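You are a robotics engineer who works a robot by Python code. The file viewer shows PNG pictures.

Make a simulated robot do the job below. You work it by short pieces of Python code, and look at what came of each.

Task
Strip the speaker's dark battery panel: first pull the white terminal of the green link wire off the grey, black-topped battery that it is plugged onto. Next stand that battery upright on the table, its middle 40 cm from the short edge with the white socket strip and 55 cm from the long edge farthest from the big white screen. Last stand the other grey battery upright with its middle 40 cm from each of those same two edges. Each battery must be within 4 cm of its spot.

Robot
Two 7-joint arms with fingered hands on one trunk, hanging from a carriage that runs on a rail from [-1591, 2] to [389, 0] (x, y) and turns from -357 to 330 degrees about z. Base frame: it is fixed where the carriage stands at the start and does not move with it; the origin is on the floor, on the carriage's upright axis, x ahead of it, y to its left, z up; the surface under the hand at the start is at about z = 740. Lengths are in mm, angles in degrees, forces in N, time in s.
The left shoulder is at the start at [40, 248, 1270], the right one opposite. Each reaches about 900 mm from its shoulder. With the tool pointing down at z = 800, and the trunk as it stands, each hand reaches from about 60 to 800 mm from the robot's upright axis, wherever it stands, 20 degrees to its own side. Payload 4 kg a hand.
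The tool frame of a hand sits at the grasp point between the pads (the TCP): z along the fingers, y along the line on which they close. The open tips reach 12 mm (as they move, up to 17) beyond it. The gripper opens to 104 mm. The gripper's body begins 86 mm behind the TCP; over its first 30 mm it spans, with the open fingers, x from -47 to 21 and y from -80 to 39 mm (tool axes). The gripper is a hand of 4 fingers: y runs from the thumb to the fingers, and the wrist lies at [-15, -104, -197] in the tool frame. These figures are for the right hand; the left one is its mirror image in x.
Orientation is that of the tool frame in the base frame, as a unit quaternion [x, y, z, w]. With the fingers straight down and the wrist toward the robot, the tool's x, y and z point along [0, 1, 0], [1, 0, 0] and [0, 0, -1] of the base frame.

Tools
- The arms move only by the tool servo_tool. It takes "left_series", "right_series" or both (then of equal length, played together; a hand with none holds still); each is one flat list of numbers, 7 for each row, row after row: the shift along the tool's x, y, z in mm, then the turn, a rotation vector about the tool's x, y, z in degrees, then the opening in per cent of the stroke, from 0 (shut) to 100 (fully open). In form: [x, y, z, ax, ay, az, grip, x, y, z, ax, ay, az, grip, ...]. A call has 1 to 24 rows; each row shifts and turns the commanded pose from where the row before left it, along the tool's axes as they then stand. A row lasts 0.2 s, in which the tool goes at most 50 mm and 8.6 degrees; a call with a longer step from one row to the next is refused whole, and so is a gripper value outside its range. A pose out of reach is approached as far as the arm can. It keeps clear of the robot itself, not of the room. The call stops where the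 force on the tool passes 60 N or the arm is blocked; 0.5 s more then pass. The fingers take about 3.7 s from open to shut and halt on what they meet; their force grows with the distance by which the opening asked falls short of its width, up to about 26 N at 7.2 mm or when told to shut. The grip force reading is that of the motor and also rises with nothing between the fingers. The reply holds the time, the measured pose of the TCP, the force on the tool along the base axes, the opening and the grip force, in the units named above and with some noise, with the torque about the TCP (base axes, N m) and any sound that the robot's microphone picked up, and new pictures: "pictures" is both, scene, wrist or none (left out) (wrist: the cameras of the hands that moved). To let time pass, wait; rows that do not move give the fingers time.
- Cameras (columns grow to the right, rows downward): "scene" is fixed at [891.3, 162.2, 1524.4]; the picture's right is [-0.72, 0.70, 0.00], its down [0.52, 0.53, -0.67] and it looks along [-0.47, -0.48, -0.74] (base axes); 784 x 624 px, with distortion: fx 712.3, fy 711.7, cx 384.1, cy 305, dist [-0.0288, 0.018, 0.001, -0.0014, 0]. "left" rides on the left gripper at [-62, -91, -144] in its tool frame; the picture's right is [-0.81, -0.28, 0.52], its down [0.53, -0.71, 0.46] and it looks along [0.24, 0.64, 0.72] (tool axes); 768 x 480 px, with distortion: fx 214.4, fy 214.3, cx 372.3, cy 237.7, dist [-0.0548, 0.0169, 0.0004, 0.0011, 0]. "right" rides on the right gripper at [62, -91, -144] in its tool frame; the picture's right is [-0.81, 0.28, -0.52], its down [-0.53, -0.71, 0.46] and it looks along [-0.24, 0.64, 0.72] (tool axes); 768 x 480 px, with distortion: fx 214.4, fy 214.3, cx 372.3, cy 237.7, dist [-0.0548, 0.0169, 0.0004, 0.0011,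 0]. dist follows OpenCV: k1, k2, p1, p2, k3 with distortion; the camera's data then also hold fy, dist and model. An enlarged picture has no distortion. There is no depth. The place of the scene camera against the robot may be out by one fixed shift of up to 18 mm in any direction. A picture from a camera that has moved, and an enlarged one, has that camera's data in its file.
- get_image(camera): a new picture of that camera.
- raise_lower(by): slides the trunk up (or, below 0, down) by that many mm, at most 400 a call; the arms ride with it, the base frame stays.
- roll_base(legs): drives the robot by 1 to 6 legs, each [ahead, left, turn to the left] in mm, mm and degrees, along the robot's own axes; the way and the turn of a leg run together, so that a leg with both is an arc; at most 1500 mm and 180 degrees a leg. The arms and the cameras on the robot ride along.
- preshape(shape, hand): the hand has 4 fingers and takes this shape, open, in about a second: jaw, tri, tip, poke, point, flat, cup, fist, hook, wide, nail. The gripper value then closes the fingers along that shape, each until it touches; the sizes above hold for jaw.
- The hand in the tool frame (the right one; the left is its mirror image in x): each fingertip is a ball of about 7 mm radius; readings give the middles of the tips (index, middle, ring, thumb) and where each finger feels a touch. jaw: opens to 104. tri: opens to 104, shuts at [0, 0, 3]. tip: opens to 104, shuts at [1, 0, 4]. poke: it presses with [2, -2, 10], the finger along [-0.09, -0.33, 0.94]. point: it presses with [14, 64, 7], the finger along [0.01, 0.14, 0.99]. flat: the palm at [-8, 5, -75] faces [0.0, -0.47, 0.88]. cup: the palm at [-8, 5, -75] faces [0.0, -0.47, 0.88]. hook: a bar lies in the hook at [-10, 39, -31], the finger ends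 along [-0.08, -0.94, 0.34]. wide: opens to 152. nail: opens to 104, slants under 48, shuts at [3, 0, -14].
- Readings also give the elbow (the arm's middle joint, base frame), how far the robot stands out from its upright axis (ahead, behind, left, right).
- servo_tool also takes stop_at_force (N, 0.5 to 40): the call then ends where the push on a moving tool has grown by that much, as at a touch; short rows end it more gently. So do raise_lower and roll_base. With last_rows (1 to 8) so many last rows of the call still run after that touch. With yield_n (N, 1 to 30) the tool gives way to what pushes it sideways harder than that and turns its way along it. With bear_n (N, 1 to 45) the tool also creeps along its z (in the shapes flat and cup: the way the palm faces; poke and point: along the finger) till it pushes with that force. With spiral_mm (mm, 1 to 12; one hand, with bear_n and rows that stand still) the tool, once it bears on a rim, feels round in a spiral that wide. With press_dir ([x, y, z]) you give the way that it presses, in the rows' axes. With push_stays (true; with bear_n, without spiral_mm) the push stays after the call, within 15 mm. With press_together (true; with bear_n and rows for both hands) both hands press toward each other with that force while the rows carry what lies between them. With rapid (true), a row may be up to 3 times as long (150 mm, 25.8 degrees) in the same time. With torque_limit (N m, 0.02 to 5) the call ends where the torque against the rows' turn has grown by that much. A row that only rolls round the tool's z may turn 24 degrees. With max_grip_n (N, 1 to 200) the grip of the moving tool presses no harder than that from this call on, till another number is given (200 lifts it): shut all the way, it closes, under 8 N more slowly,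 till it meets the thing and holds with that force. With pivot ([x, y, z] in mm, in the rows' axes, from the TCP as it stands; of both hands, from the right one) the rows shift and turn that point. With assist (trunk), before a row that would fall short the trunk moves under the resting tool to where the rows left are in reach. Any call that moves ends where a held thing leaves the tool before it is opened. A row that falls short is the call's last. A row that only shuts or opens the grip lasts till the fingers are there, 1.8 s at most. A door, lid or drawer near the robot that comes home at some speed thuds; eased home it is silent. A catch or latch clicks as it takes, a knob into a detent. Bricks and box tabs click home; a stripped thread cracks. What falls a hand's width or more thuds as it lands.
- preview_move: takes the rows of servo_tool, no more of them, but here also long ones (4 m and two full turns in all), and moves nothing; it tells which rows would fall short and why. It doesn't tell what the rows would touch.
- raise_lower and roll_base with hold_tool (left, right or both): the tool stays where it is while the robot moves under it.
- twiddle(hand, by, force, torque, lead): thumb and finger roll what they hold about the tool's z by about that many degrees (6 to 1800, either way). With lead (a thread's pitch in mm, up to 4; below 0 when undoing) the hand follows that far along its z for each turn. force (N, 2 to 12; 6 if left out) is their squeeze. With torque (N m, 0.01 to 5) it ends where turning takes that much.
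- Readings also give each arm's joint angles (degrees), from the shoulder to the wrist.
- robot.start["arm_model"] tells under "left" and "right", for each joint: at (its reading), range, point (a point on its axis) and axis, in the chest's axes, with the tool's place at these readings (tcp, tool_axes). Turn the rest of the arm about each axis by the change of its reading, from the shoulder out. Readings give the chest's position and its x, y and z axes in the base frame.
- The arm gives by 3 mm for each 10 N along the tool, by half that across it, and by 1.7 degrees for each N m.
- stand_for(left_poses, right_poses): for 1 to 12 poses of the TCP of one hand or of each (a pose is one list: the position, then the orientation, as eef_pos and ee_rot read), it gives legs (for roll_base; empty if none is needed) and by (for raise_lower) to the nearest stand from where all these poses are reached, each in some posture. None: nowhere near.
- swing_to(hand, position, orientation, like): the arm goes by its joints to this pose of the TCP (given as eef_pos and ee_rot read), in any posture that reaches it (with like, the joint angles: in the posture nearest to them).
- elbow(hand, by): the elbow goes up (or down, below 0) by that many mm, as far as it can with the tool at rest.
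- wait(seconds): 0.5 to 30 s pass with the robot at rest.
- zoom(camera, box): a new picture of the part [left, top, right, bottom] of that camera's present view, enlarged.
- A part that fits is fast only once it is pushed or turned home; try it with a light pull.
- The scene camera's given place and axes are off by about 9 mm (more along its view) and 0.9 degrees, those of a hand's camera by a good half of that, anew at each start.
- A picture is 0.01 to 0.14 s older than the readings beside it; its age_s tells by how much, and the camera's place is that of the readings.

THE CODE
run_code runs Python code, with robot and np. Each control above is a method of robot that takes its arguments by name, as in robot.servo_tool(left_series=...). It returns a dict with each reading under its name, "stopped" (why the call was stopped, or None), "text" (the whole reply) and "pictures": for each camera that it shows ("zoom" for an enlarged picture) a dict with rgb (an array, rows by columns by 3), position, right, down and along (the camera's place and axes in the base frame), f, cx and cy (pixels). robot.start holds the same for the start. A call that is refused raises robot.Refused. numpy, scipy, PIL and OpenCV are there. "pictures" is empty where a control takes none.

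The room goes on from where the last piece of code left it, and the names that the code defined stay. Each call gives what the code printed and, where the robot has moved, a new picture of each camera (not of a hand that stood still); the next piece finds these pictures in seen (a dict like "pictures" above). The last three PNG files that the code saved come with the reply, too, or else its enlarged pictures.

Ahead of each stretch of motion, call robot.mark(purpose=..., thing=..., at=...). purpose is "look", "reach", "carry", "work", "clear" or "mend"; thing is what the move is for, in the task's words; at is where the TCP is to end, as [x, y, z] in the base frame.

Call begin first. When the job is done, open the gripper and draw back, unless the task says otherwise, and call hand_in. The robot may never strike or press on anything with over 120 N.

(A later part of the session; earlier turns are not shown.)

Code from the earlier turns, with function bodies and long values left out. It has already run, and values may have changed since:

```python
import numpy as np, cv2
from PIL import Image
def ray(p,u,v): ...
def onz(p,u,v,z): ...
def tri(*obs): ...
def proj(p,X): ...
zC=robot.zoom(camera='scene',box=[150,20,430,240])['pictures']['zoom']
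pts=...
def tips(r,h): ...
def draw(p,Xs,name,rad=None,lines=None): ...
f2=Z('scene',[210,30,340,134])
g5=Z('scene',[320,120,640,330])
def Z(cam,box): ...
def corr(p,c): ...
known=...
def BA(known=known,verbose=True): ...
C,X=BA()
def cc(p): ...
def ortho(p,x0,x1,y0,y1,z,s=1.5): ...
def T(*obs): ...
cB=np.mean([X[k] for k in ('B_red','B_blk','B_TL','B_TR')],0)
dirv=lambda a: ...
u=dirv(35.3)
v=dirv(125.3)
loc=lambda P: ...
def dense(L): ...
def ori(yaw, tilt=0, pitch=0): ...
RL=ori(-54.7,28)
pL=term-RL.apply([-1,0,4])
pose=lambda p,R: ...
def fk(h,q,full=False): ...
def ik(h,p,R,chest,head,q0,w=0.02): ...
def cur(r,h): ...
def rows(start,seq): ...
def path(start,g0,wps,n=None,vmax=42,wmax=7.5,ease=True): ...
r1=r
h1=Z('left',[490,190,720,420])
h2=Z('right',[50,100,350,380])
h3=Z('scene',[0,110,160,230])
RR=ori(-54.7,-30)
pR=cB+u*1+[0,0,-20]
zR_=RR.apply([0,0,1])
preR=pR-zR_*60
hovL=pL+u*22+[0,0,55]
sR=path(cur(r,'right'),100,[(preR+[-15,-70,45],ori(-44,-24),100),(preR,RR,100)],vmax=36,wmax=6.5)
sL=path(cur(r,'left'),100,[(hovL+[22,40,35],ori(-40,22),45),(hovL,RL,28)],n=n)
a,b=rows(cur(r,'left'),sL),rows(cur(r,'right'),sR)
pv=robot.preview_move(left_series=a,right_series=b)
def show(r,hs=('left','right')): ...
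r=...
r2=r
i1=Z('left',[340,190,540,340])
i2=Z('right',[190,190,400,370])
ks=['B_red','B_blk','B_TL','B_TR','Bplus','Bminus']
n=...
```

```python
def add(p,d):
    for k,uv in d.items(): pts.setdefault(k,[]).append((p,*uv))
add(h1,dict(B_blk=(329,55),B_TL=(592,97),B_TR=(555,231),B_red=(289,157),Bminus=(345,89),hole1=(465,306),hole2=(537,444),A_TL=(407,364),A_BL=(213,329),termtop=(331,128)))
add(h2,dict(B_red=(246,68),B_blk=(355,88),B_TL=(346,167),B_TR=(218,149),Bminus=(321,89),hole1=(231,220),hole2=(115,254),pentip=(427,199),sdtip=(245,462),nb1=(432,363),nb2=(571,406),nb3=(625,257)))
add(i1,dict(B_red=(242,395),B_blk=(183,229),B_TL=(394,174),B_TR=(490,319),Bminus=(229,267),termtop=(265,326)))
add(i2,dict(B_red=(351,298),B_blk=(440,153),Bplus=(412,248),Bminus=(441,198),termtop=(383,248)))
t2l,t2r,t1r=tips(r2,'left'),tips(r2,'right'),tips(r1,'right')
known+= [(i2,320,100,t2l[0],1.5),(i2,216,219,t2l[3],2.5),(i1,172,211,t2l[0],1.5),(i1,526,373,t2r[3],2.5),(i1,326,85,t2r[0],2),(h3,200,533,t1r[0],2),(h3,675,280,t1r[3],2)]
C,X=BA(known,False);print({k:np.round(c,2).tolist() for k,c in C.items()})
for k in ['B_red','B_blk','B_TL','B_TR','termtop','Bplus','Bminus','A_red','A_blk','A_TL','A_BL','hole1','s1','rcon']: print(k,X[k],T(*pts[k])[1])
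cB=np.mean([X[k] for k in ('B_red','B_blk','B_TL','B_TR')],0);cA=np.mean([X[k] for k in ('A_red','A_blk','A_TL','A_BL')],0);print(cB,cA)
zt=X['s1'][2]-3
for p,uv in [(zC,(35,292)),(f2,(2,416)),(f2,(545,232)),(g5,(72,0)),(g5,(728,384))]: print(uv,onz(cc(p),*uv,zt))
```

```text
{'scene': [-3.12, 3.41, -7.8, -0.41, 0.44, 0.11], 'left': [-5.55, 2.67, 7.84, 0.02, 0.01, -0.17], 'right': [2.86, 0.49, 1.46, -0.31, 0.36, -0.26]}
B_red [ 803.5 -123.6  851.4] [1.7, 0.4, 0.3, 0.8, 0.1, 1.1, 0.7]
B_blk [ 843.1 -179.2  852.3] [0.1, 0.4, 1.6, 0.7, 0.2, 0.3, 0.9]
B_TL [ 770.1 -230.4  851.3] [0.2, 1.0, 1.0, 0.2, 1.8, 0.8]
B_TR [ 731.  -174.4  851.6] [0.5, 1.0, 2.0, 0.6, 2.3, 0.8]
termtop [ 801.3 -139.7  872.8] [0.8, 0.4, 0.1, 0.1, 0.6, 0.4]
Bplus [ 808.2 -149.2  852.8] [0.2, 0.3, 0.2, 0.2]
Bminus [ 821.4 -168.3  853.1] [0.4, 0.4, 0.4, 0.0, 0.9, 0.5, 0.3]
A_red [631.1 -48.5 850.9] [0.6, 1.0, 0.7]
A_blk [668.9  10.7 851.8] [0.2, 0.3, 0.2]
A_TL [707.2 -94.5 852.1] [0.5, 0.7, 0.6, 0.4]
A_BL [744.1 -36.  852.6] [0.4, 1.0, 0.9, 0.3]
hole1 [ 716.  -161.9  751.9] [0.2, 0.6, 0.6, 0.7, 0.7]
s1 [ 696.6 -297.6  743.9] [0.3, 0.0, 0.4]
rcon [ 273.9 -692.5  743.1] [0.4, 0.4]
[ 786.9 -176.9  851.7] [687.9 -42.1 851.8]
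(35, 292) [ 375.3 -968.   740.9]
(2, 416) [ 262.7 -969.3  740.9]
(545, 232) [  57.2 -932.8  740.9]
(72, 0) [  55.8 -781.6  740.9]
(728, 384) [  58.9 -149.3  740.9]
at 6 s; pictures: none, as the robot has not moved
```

```python
pR=cB+u*1+[0,0,-20.5]
sR=path(cur(r,'right'),100,[(pR,RR,84)],n=5)
robot.mark(purpose='reach',thing='grey battery with the white terminal',at=[float(x) for x in pR])
r=robot.servo_tool(right_series=rows(cur(r,'right'),sR+[(pR,RR,0)]));show(r,('right',));print(pR)
r3=r
j1=Z('left',[340,220,520,370]);j2=Z('right',[170,150,400,370])
```

```text
t 8.3 stopped None
right_eef_pos: [787.2, -175.0, 830.0]
right_ee_rot: [0.92, 0.294, 0.246, -0.079]
right_ft_force: [0.3, 1.5, 0.1]
right_moment: [-0.02, 0.05, 0.0]
right_grip_width: 73.5
right_grasp_force: 26.0
right_shape: jaw
right_fingertips: [[5.9, 40.5, 3.5], [-11.2, 42.1, 3.2], [-27.2, 43.0, 0.2], [-0.7, -38.0, 4.4]]
right_touch: [[6.2, 37.4, 5.3], [-10.1, 36.9, 3.4], [-27.8, 37.3, 0.4], [0.0, -31.7, 3.9]]
right_joint angles: [10.7, 32.9, -43.9, 110.7, -12.6, -77.7, 115.9]
right_elbow: [388.1, -407.6, 994.9]
right joints allow a turn about the tool's z of: [100.0, -360.0]
chest position: [271.9, 0.4, 1269.8]
[ 787.7 -176.3  831.2]
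at 8 s; pictures: scene, right, 046_zoom.png, 047_zoom.png
```

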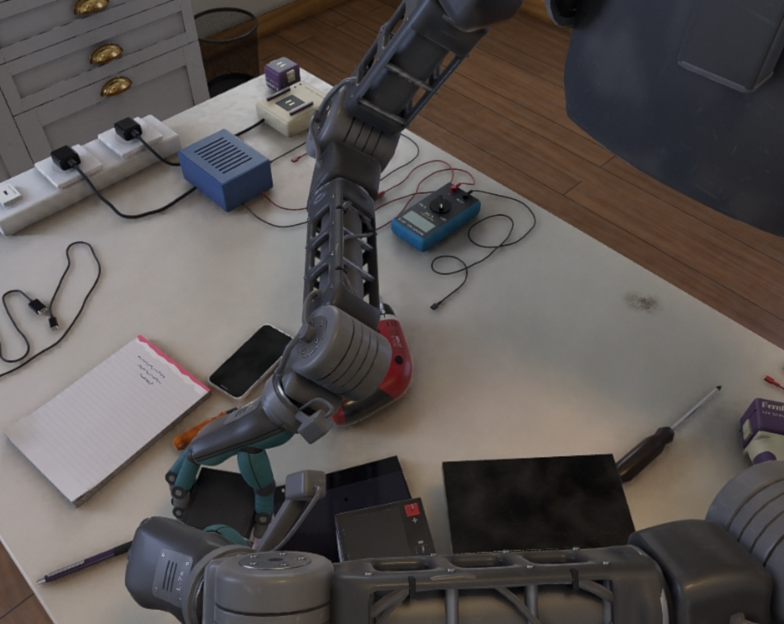

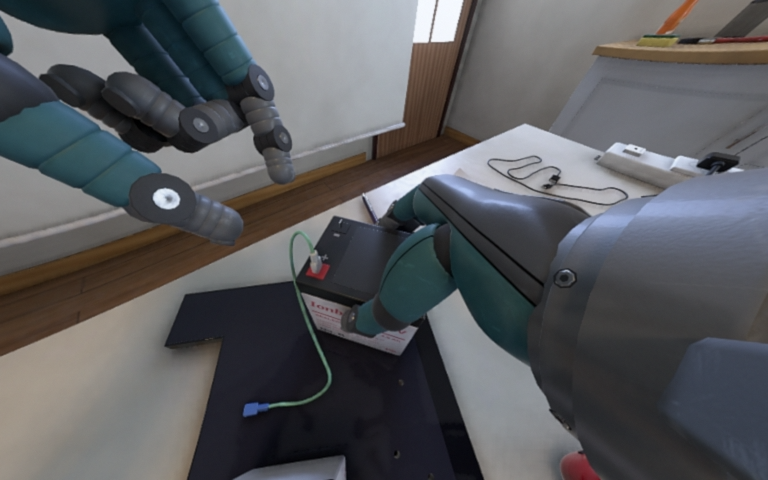

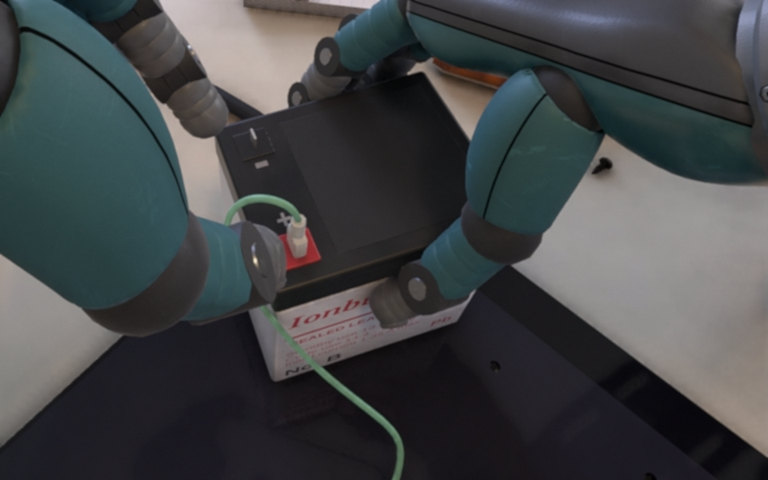

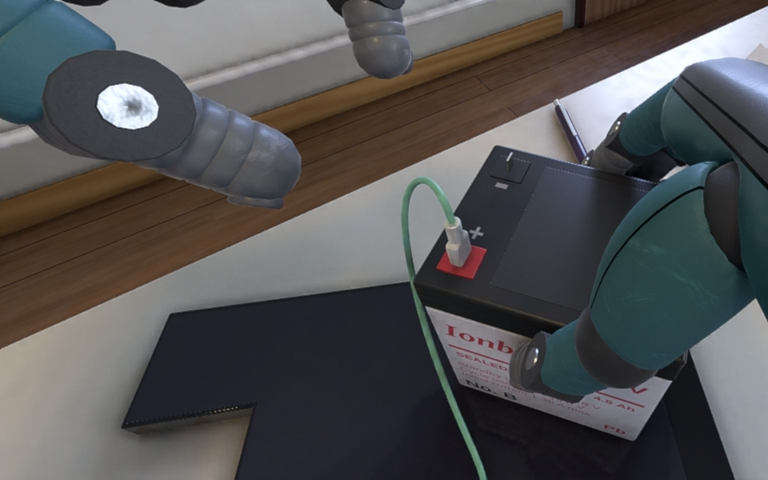

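```python
tt=T((j1,296,221),(j2,452,224));print('termtop',tt,X['termtop'])
print('plus',T((j1,284,219),(j2,476,233)),X['Bplus'],'minus',T((j1,262,164),(j2,501,186)),X['Bminus'])
print('left only',onz(cc(j1),296,221,872.8),onz(cc(j1),262,164,853.1),'right only',onz(cc(j2),452,224,872.8),onz(cc(j2),501,186,853.1))
print('index',T((j1,203,113),(j2,383,50)),tips(r,'left')[0],'thumb',tips(r,'left')[3],proj(cc(j2),tips(r,'left')[3]),proj(cc(j1),tips(r,'left')[3]))
print(j1['position'],i1['position'],r['left_eef_pos'],r2['left_eef_pos'])
for k in range(3): print(robot.get_image(camera='left')['pictures']['left']['position'])
draw(cc(j2),tips(r,'left'),'a.png',7)
```

```text
termtop (array([ 802.1, -139.7,  874. ]), [0.8, 0.8]) [ 801.3 -139.7  872.8]
plus (array([ 807.9, -148.9,  855.2]), [0.7, 0.7]) [ 808.2 -149.2  852.8] minus (array([ 821.2, -167.6,  855.4]), [0.8, 0.8]) [ 821.4 -168.3  853.1]
left only [ 802.5 -141.2  872.8] [ 821.8 -169.9  853.1] right only [ 802.5 -139.3  872.8] [ 822.6 -167.8  853.1]
index (array([ 831. , -142.5,  916.8]), [0.5, 0.5]) [ 831.1 -143.8  914.3] thumb [ 806.4 -107.1  915.2] [268.9 162.5] [251.6 258.2]
[ 778.5  -41.9 1073.9] [ 778.6  -42.4 1073.9] [820.4, -124.9, 918.0] [820.0, -125.9, 919.8]
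[ 778.5  -41.9 1073.9]
[ 778.5  -41.9 1073.9]
[ 778.5  -41.9 1073.9]
at 8 s; pictures: a.png
```

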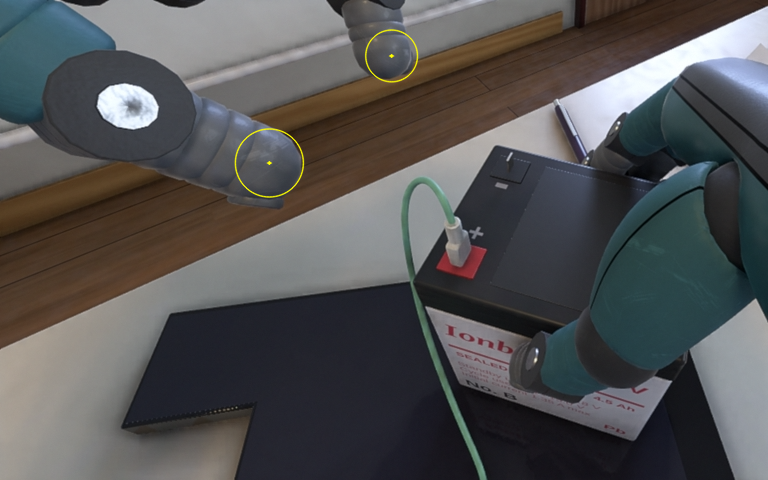

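```python
term=np.array([802.1,-140.0,863.0]);off=np.array([-0.4,-0.5,3.7])
pL=term-RL.apply(off)
cmdL=(hovL,RL);cmdR=(pR,RR)
tgt=pL+[0,0,6]
sL=path(cmdL,28,[(pL+u*5+[0,0,26],RL,28),(tgt,RL,28)],n=6)
robot.mark(purpose='reach',thing='white terminal of the green link wire',at=[float(x) for x in pL])
r=robot.servo_tool(left_series=rows(cmdL,sL));cmdL=(tgt,RL);show(r,('left',));print(tgt)
k1=Z('left',[345,235,425,315]);k2=Z('right',[270,215,360,315])
```

```text
t 9.9 stopped None
left_eef_pos: [803.7, -138.7, 871.0]
left_ee_rot: [0.924, 0.294, -0.231, 0.076]
left_ft_force: [1.3, 0.6, 0.2]
left_moment: [0.0, 0.01, -0.03]
left_grip_width: 27.3
left_grasp_force: 0.1
left_shape: tip
left_fingertips: [[-0.2, 21.6, 4.4], [9.8, -4.3, -47.3], [25.1, -7.1, -56.1], [0.3, -22.6, 2.9]]
left_joint angles: [43.0, -1.1, -46.4, 59.9, 64.7, -63.2, -13.5]
left_elbow: [548.7, 218.2, 1046.6]
left joints allow a turn about the tool's z of: [30.0, -100.0]
chest position: [271.8, 0.4, 1269.9]
[ 804.1 -139.2  872.1]
at 10 s; pictures: scene, right, left, 053_zoom.png, 054_zoom.png
```

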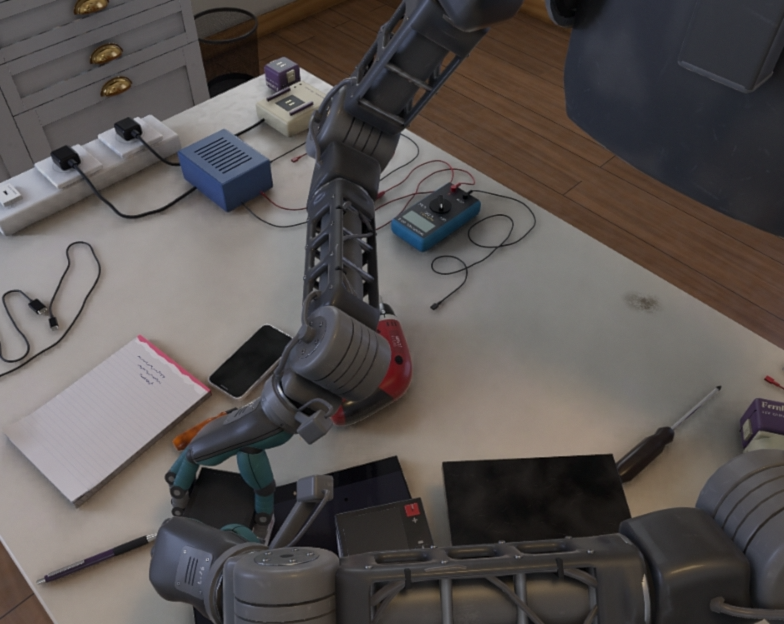

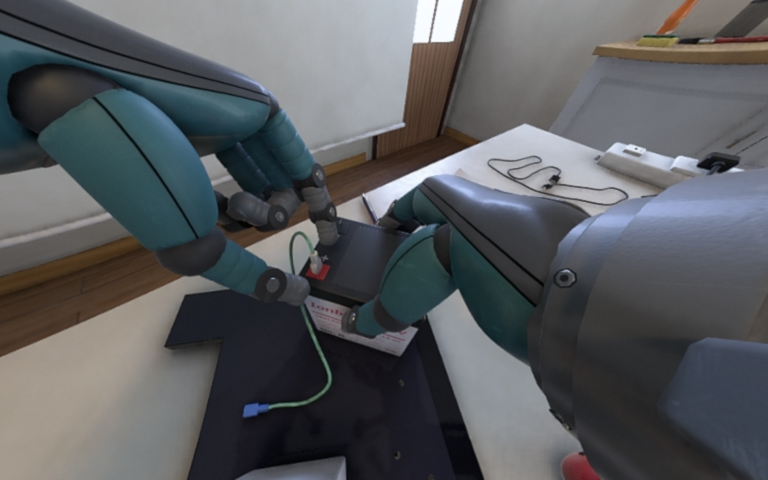

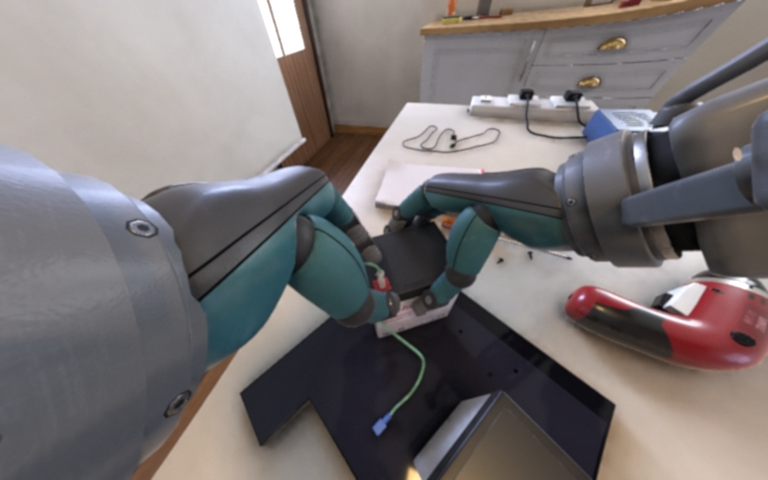

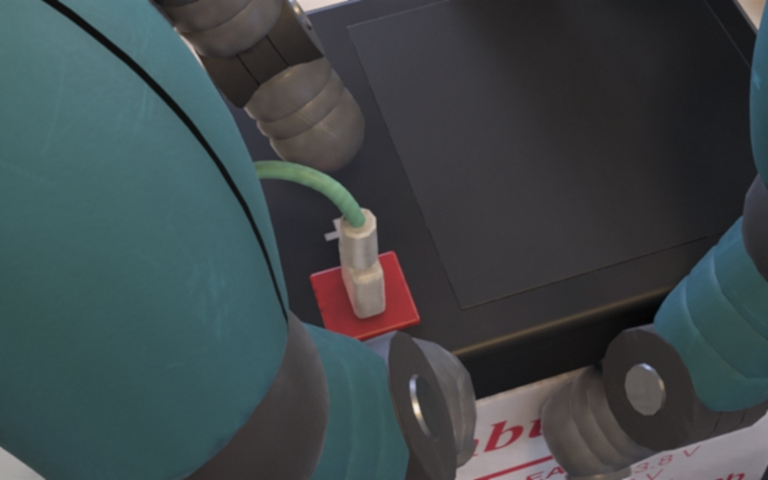

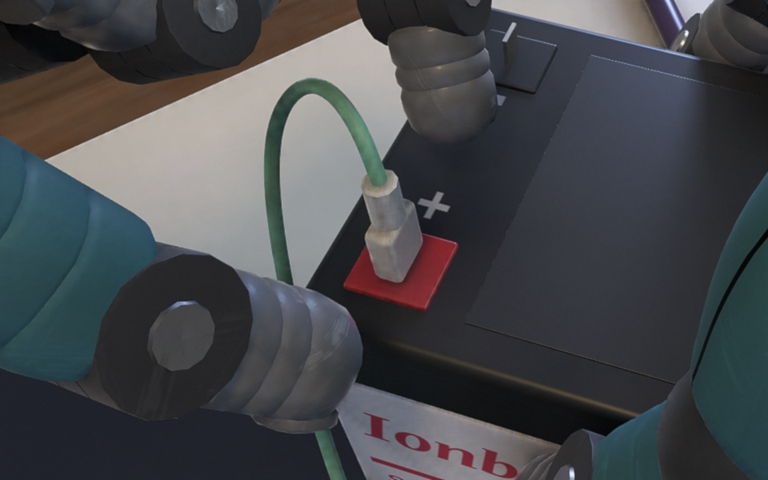

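```python
print(k1['f'],k2['f'])
nt=T((k1,358,220),(k2,380,183));bt=T((k1,361,263),(k2,390,222));ix=T((k1,318,125),(k2,449,96));th=T((k1,420,410),(k2,298,355))
rp=T((k1,420,322),(k2,424,309));rp2=T((k1,393,252),(k2,458,242))
for n_,a in (('neck top',nt),('body top',bt),('index',ix),('thumb',th),('red',rp),('red2',rp2)): print(n_,*a,loc(a[0]))
tk=tips(r,'left');print('kin',loc(tk[0]),loc(tk[3]))
tk=tgt+RL.apply(r['left_fingertips']);print('cmd',loc(tk[0]),loc(tk[3]))
draw(cc(k1),[ix[0],th[0]],'a.png',7);draw(cc(k2),[ix[0],th[0]],'b.png',7)
```

```text
1274.5 1010.2
neck top [ 800.2 -138.9  876.6] [0.4, 0.4] [32.8 23.3 25. ]
body top [ 800.3 -138.6  867.1] [0.1, 0.1] [33.  23.6 15.5]
index [ 811.9 -155.5  871.6] [0.0, 0.0] [32.8  3.1 19.9]
thumb [ 786.6 -119.5  871.5] [0.3, 0.3] [32.9 47.1 19.9]
red [ 791.8 -137.6  856.8] [0.1, 0.1] [26.7 29.3  5.1]
red2 [ 798.6 -147.2  856.6] [0.0, 0.0] [26.7 17.5  5. ]
kin [33.5 -0.1 15.7] [34.6 44.1 16.5]
cmd [33.6 -0.7 16.6] [34.7 43.5 17.7]
at 10 s; pictures: a.png, b.png
```

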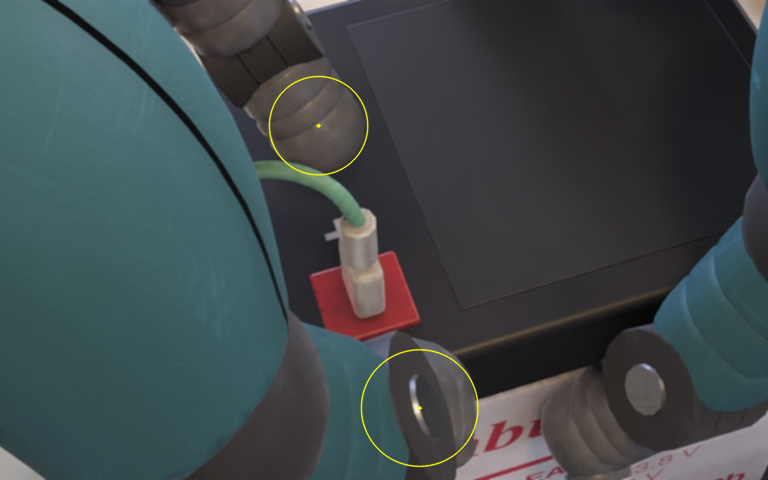

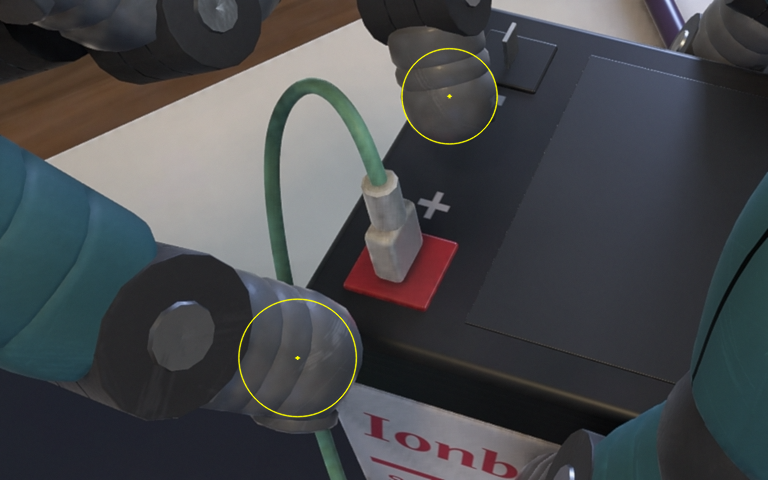

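```python
pL=tgt+u*0.6-v*1.2+[0,0,-6.4]
robot.mark(purpose='reach',thing='white terminal of the green link wire',at=[float(x) for x in pL])
sL=[(tgt+(pL-tgt)*.6,RL,24),(pL,RL,20),(pL,RL,0)]
r=robot.servo_tool(left_series=rows(cmdL,sL));cmdL=(pL,RL);show(r);print(pL)
k1=Z('left',[345,235,425,315]);k2=Z('right',[270,215,360,315])
```

```text
t 11.4 stopped None
left_eef_pos: [805.0, -139.9, 865.1]
left_ee_rot: [0.924, 0.294, -0.231, 0.076]
left_ft_force: [-0.9, 1.9, 0.9]
left_moment: [0.02, 0.01, 0.01]
left_grip_width: 13.1
left_grasp_force: 25.9
left_shape: tip
left_fingertips: [[-2.3, 7.9, 1.2], [9.1, -4.4, -54.9], [24.4, -6.4, -62.9], [-1.8, -8.4, 1.2]]
left_touch: [[-1.2, 4.2, 1.0], -, -, [-0.2, -4.0, 1.2]]
left_joint angles: [43.0, -1.6, -46.4, 58.4, 64.9, -62.6, -14.6]
left_elbow: [548.7, 217.5, 1051.4]
right_eef_pos: [787.6, -175.2, 830.1]
right_ee_rot: [0.92, 0.293, 0.247, -0.079]
right_ft_force: [-0.3, 0.3, 1.2]
right_moment: [0.02, 0.03, 0.01]
right_grip_width: 70.3
right_grasp_force: 26.0
right_shape: jaw
right_fingertips: [[5.9, 40.5, 3.5], [-11.4, 40.3, 2.6], [-27.3, 42.0, -0.3], [-0.7, -38.0, 4.4]]
right_touch: [[5.9, 37.1, 5.0], [-10.4, 37.4, 3.1], [-27.0, 35.8, -0.7], [-0.2, -32.9, 4.0]]
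right_joint angles: [10.7, 32.9, -43.9, 110.6, -12.6, -77.7, 115.9]
right_elbow: [388.1, -407.6, 994.9]
left joints allow a turn about the tool's z of: [30.0, -100.0]
chest position: [271.9, 0.4, 1269.9]
[ 805.3 -139.8  865.7]
at 11 s; pictures: scene, left, 057_zoom.png, 058_zoom.png
```

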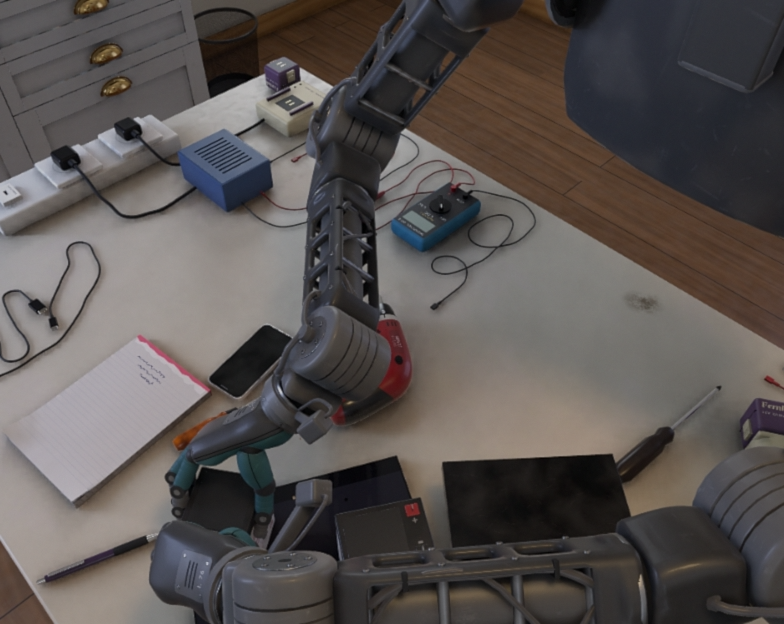

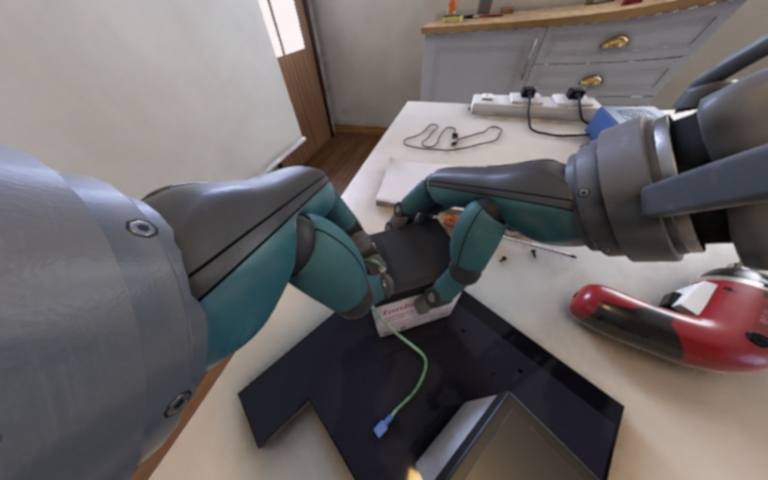

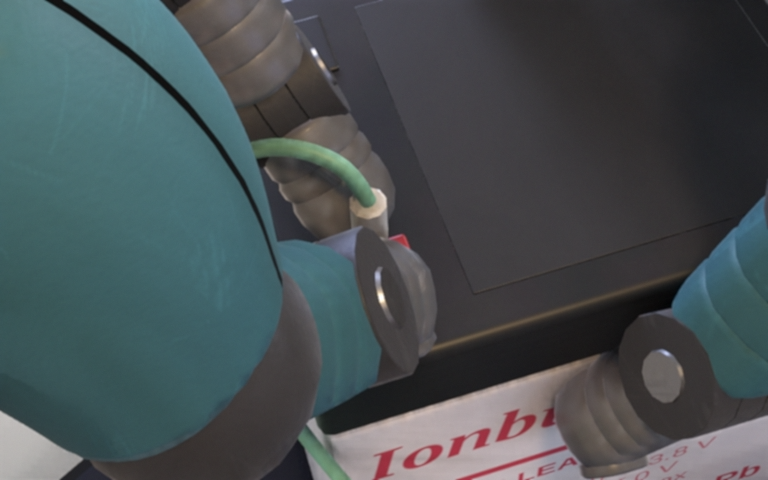

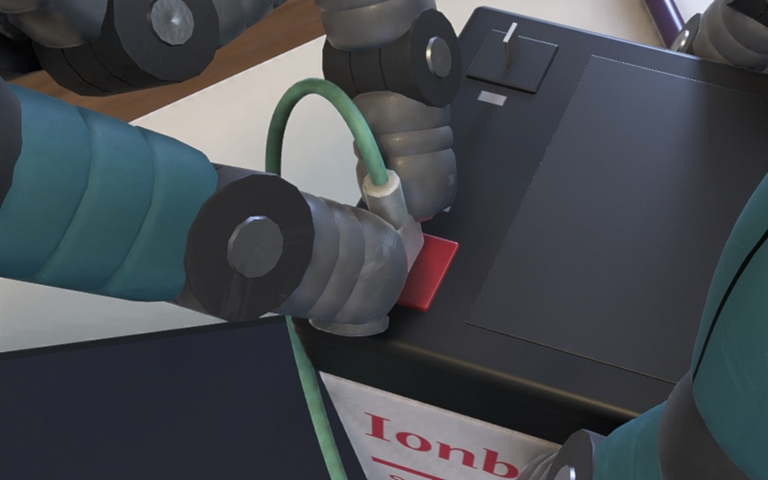

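```python
tgt=pL+[0,0,24]
robot.mark(purpose='work',thing='white terminal of the green link wire',at=[float(x) for x in tgt])
sL=[(pL+[0,0,h],RL,0) for h in (2,4,6,8.5,11,14,17,20.5,24)]
r=robot.servo_tool(left_series=rows(cmdL,sL));cmdL=(tgt,RL);show(r)
k1=Z('left',[335,225,455,345]);k2=Z('right',[250,175,380,315])
```

```text
t 13.7 stopped None
left_eef_pos: [804.0, -139.9, 886.9]
left_ee_rot: [0.924, 0.294, -0.231, 0.076]
left_ft_force: [1.1, -0.2, -3.3]
left_moment: [0.0, 0.01, 0.01]
left_grip_width: 3.5
left_grasp_force: 10.8
left_shape: tip
left_fingertips: [[-2.4, 5.0, 2.8], [7.3, -3.3, -54.8], [25.5, -5.2, -62.7], [1.7, -4.4, 1.0]]
left_joint angles: [43.8, -0.9, -46.2, 61.5, 64.4, -64.6, -11.8]
left_elbow: [548.4, 225.0, 1051.1]
right_eef_pos: [785.9, -176.5, 830.7]
right_ee_rot: [0.92, 0.294, 0.245, -0.081]
right_ft_force: [-1.6, -0.1, -0.6]
right_moment: [0.01, 0.05, 0.06]
right_grip_width: 69.0
right_grasp_force: 25.9
right_shape: jaw
right_fingertips: [[6.1, 40.0, 5.1], [-11.4, 40.3, 2.6], [-27.6, 42.1, 0.5], [-0.2, -37.6, 3.3]]
right_touch: [[5.6, 36.4, 4.2], [-11.4, 36.3, 2.4], [-28.1, 37.0, 0.4], [-1.1, -33.6, 4.3]]
right_joint angles: [10.6, 33.0, -43.8, 110.8, -12.4, -77.7, 115.8]
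right_elbow: [386.0, -406.1, 994.8]
left joints allow a turn about the tool's z of: [40.0, -110.0]
chest position: [271.4, 0.3, 1269.8]
at 14 s; pictures: scene, left, 061_zoom.png, 062_zoom.png
```

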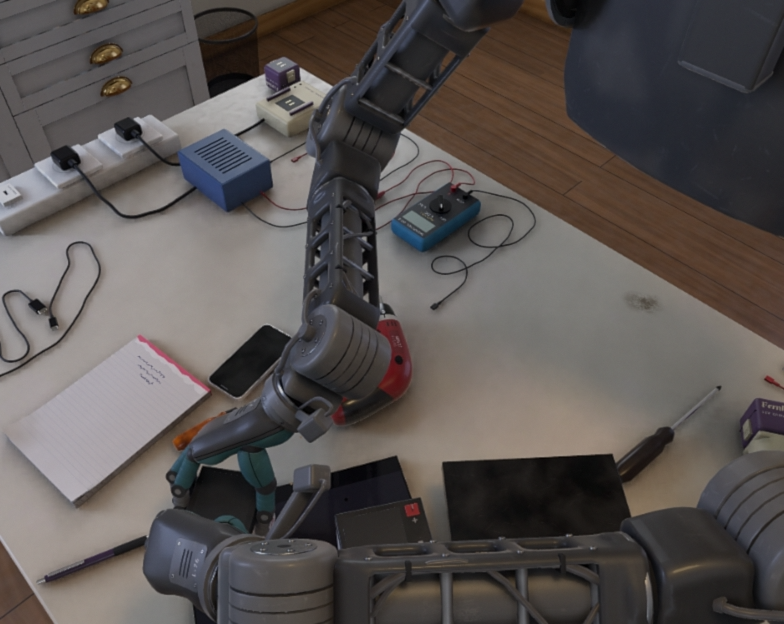

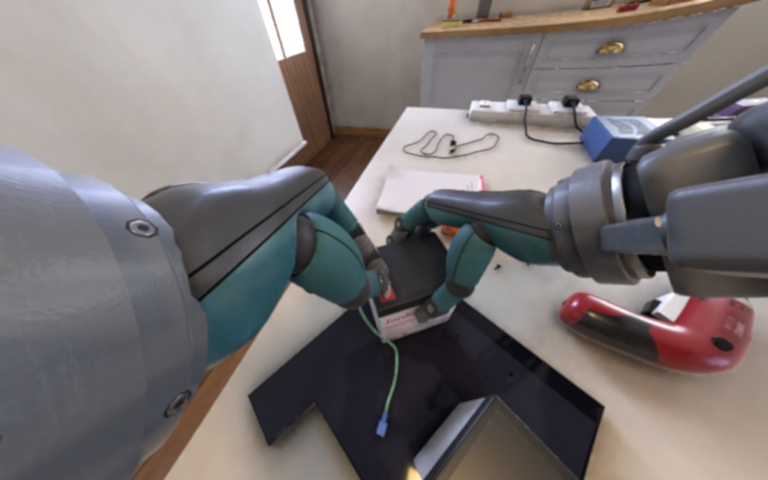

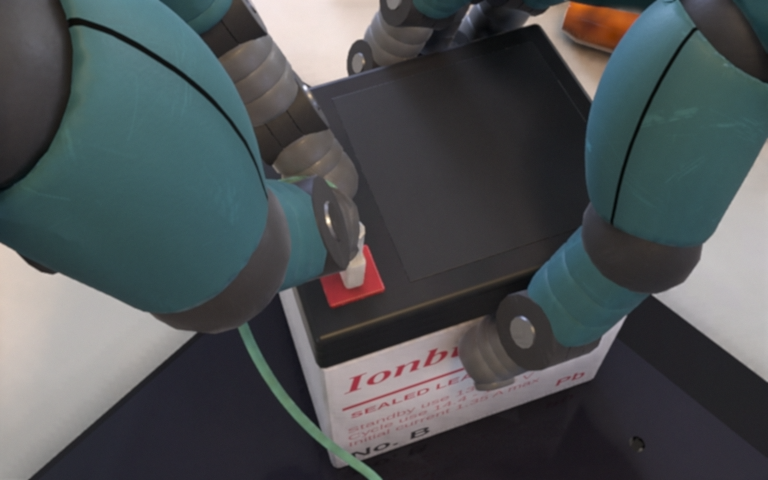

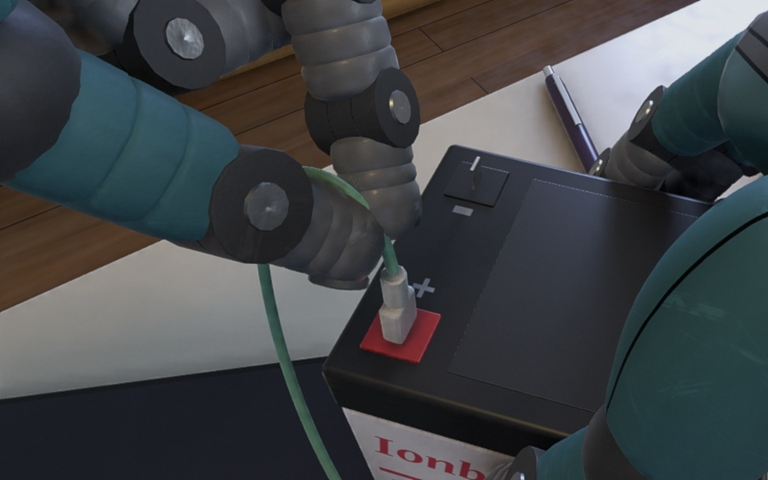

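```python
robot.mark(purpose='mend',thing='white terminal of the green link wire',at=[float(x) for x in pL])
sL=[(pL+[0,0,h],RL,g) for h,g in ((22,14),(20.5,22),(18,26),(12,26),(5,26),(1,26))]
r=robot.servo_tool(left_series=rows(cmdL,sL));cmdL=(pL+[0,0,1],RL);show(r,('left',))
k1=Z('left',[355,245,415,305]);k2=Z('right',[280,225,350,305])
```

```text
t 15.3 stopped None
left_eef_pos: [805.0, -138.3, 864.1]
left_ee_rot: [0.924, 0.294, -0.231, 0.076]
left_ft_force: [0.6, -0.2, 0.4]
left_moment: [-0.02, 0.0, 0.01]
left_grip_width: 27.4
left_grasp_force: 0.0
left_shape: tip
left_fingertips: [[0.2, 20.1, 4.3], [7.3, -4.4, -47.1], [25.1, -7.3, -55.2], [0.1, -20.3, 3.3]]
left_touch: [[5.3, 21.7, 11.1], -, -, -]
left_joint angles: [43.0, -1.8, -46.1, 58.1, 64.8, -62.7, -14.8]
left_elbow: [549.7, 216.6, 1046.4]
left joints allow a turn about the tool's z of: [30.0, -100.0]
chest position: [271.4, 0.2, 1269.9]
at 15 s; pictures: scene, left, 065_zoom.png, 066_zoom.png
```

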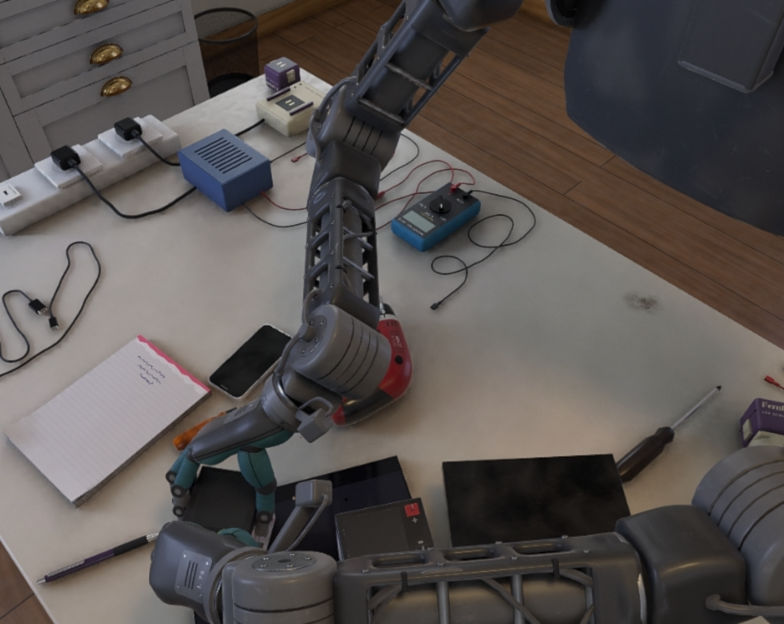

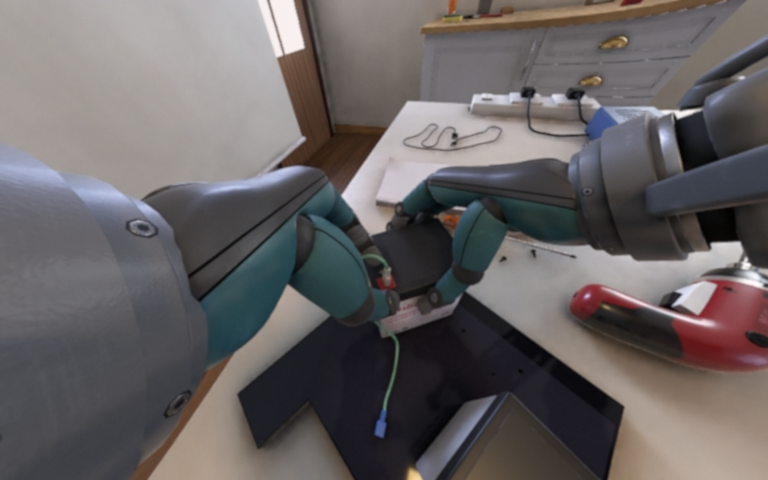

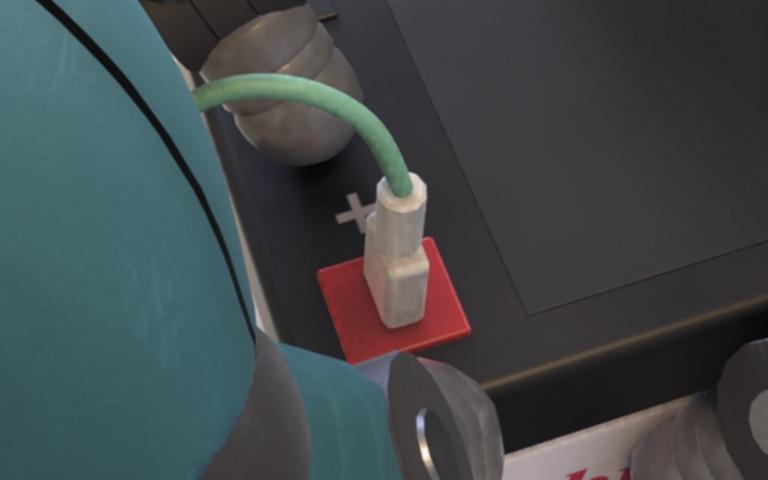

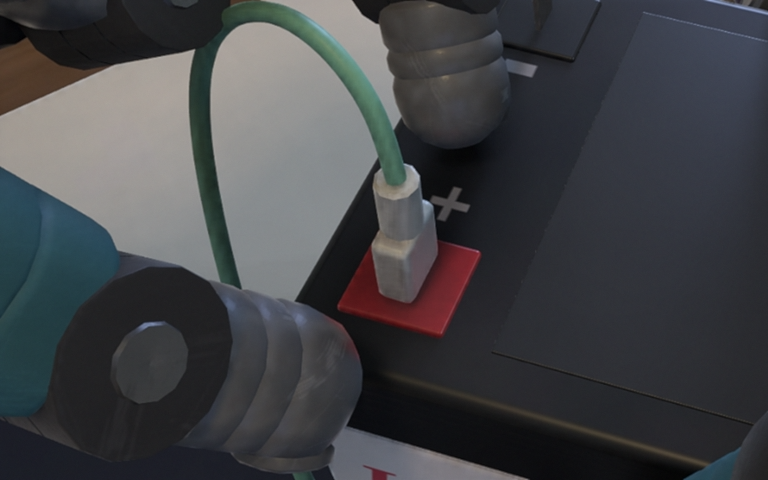

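```python
print(k1['f'],k2['f'],k1['position'])
obs={'neck top':((k1,402,190),(k2,396,180)),'index':((k1,300,103),(k2,451,90)),'thumb':((k1,428,440),(k2,290,380)),
'red':((k1,472,333),(k2,442,335)),'red2':((k1,432,238),(k2,481,252)),'red3':((k1,349,366),(k2,338,308)),
'face top +u':((k1,385,273),(k2,373,252)),'face top -u':((k1,427,264),(k2,407,259)),'face bot +u':((k1,388,328),(k2,380,295)),'face bot -u':((k1,423,318),(k2,411,302))}
for n_,o in obs.items():
    a=T(*o);print(n_,*a,loc(a[0]))
ix=T(*obs['index']);th=T(*obs['thumb'])
k3=Z('left',[345,235,425,325])
draw(cc(k3),[ix[0],th[0]],'a.png',7);draw(cc(k2),[ix[0],th[0]],'b.png',7)
```

```text
1701.9 1267.2 [ 761.2  -57.5 1019.7]
neck top [ 795.8 -141.2  876.9] [0.0, 0.0] [27.9 24.  25.2]
index [ 811.6 -155.4  865.8] [0.1, 0.1] [32.6  3.3 14.2]
thumb [ 788.2 -123.3  865.6] [0.2, 0.2] [32. 43. 14.]
red [ 788.5 -139.5  856.9] [0.2, 0.2] [22.9 29.6  5.2]
red2 [ 795.2 -148.7  857.1] [0.1, 0.1] [23.1 18.3  5.4]
red3 [ 799.  -132.4  856.2] [0.1, 0.1] [35.6 29.3  4.6]
face top +u [ 796.4 -137.3  867. ] [0.4, 0.4] [30.6 26.8 15.3]
face top -u [ 792.9 -139.4  867.5] [0.2, 0.2] [26.5 27.1 15.9]
face bot +u [ 796.2 -136.5  858.6] [0.0, 0.0] [31.  27.7  6.9]
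face bot -u [ 793.3 -138.7  858.6] [0.1, 0.1] [27.3 27.6  6.9]
at 15 s; pictures: a.png, b.png
```

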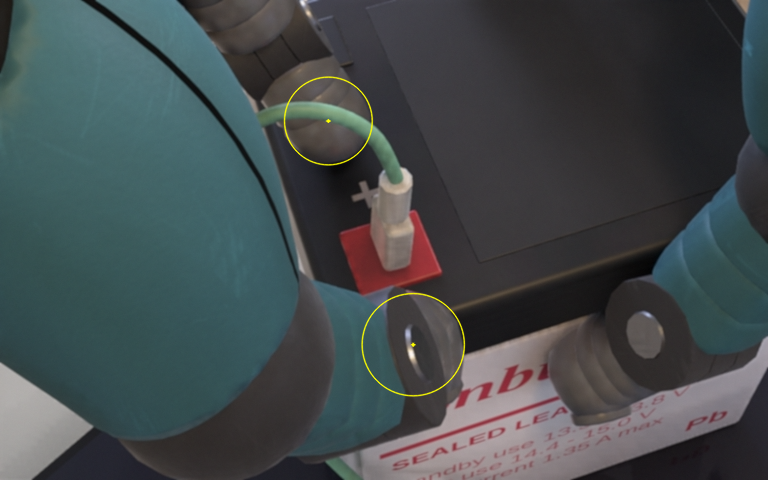

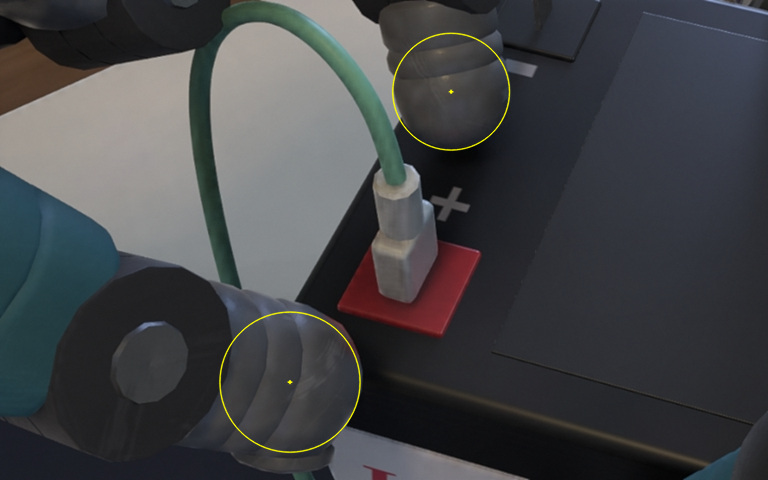

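```python
import os,json
print(sorted(os.listdir('.'))[-25:])
im=Image.open('057_zoom.png');print(im.info)
```

```text
['.link', '.mark', '.new', '.shown', 'a.png', 'b.png', 'c.png', 'now.json', 'pics', 'printed.txt']
Traceback (most recent call last):
  File "code26", line 4, in <module>
    im=Image.open('057_zoom.png');print(im.info)
FileNotFoundError: [Errno 2] No such file or directory: '057_zoom.png'
at 15 s; pictures: none, as the robot has not moved
```

```python
for n_ in ('057','058'): print(Image.open(f'pics/{n_}_zoom.png').info)
```

```text
{}
{}
at 15 s; pictures: none, as the robot has not moved
```

```python
m1=Z('left',[345,235,425,315]);m2=Z('right',[270,215,360,315])
for n_,o in {'neck top':((m1,368,203),(m2,380,183)),'index':((m1,344,192),(m2,407,170)),'thumb':((m1,381,298),(m2,352,266)),'red2':((m1,405,235),(m2,458,242))}.items():
    a=T(*o);print(n_,*a,loc(a[0]))
    if n_=='index': ix0=a[0]
    if n_=='thumb': th0=a[0]
for m,f,o in ((m1,'057','a.png'),(m2,'058','b.png')):
    q=cc(m);q['rgb']=np.array(Image.open(f'pics/{f}_zoom.png').convert('RGB'));draw(q,[ix0,th0],o,7)
```

```text
neck top [ 799.6 -140.9  875.1] [0.2, 0.2] [31.1 22.1 23.4]
index [ 805.2 -146.7  867. ] [0.1, 0.1] [32.4 14.  15.4]
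thumb [ 795.8 -133.2  866.6] [0.1, 0.1] [32.5 30.5 14.9]
red2 [ 797.6 -149.2  855.8] [0.0, 0.0] [24.7 16.5  4.1]
at 15 s; pictures: a.png, b.png
```

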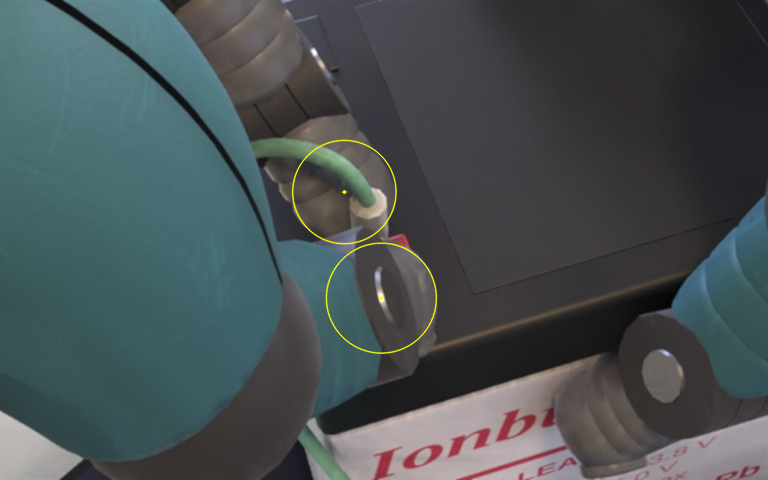

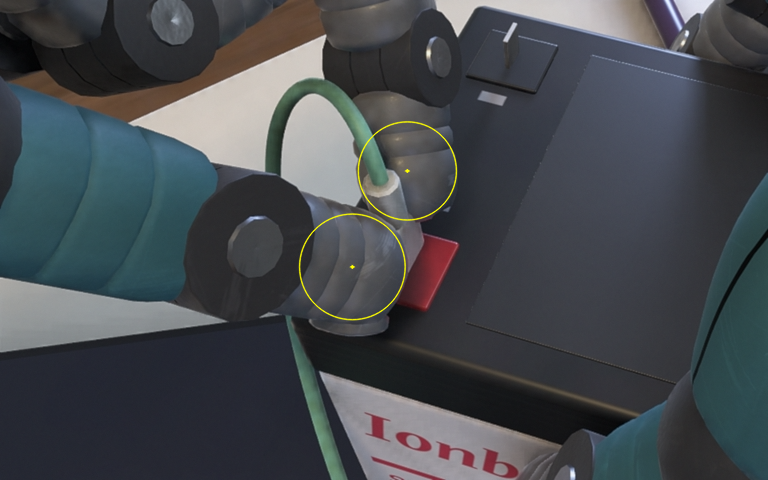

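```python
robot.mark(purpose='work',thing='grey battery with the white terminal',at=[float(x) for x in pR+[0,0,-2]])
dn=[float(a) for a in RR.inv().apply([0,0,-1])]
r=robot.servo_tool(right_series=[0,0,0,0,0,0,0]*4,bear_n=20,press_dir=dn,push_stays=True);show(r)
k1=Z('left',[355,245,415,305]);k2=Z('right',[280,215,350,295])
```

```text
t 16.6 stopped None
left_eef_pos: [805.0, -140.9, 863.9]
left_ee_rot: [0.925, 0.294, -0.231, 0.076]
left_ft_force: [0.3, 0.6, 0.4]
left_mean force: [0.03, 0.04, 0.37]
left_moment: [0.0, -0.04, 0.0]
left_grip_width: 27.4
left_grasp_force: 0.0
left_shape: tip
left_fingertips: [[0.2, 20.1, 4.3], [7.3, -4.4, -47.1], [25.1, -7.3, -55.2], [0.1, -20.3, 3.3]]
left_joint angles: [43.0, -1.8, -46.1, 58.2, 64.7, -62.7, -14.8]
left_elbow: [549.7, 216.6, 1046.4]
right_eef_pos: [787.4, -177.5, 825.6]
right_ee_rot: [0.918, 0.296, 0.252, -0.078]
right_ft_force: [-7.1, -0.1, 16.9]
right_mean force: [-6.82, 0.23, 12.62]
right_still pressing with: 20
right_moment: [-0.01, -0.01, 0.18]
right_grip_width: 64.5
right_grasp_force: 26.4
right_shape: jaw
right_fingertips: [[5.5, 40.2, 3.9], [-10.6, 40.9, 2.1], [-27.3, 40.1, 0.3], [2.4, -38.2, 4.0]]
right_touch: [[6.5, 35.5, 3.6], [-10.7, 34.6, 3.0], [-26.8, 34.1, -0.4], [1.2, -34.3, 3.9]]
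right_joint angles: [10.1, 32.9, -43.8, 110.1, -13.5, -76.2, 116.4]
right_elbow: [384.0, -406.5, 994.4]
right joints allow a turn about the tool's z of: [110.0, -360.0]
chest position: [271.8, -0.3, 1270.0]
at 17 s; pictures: scene, right, 072_zoom.png, 073_zoom.png
```

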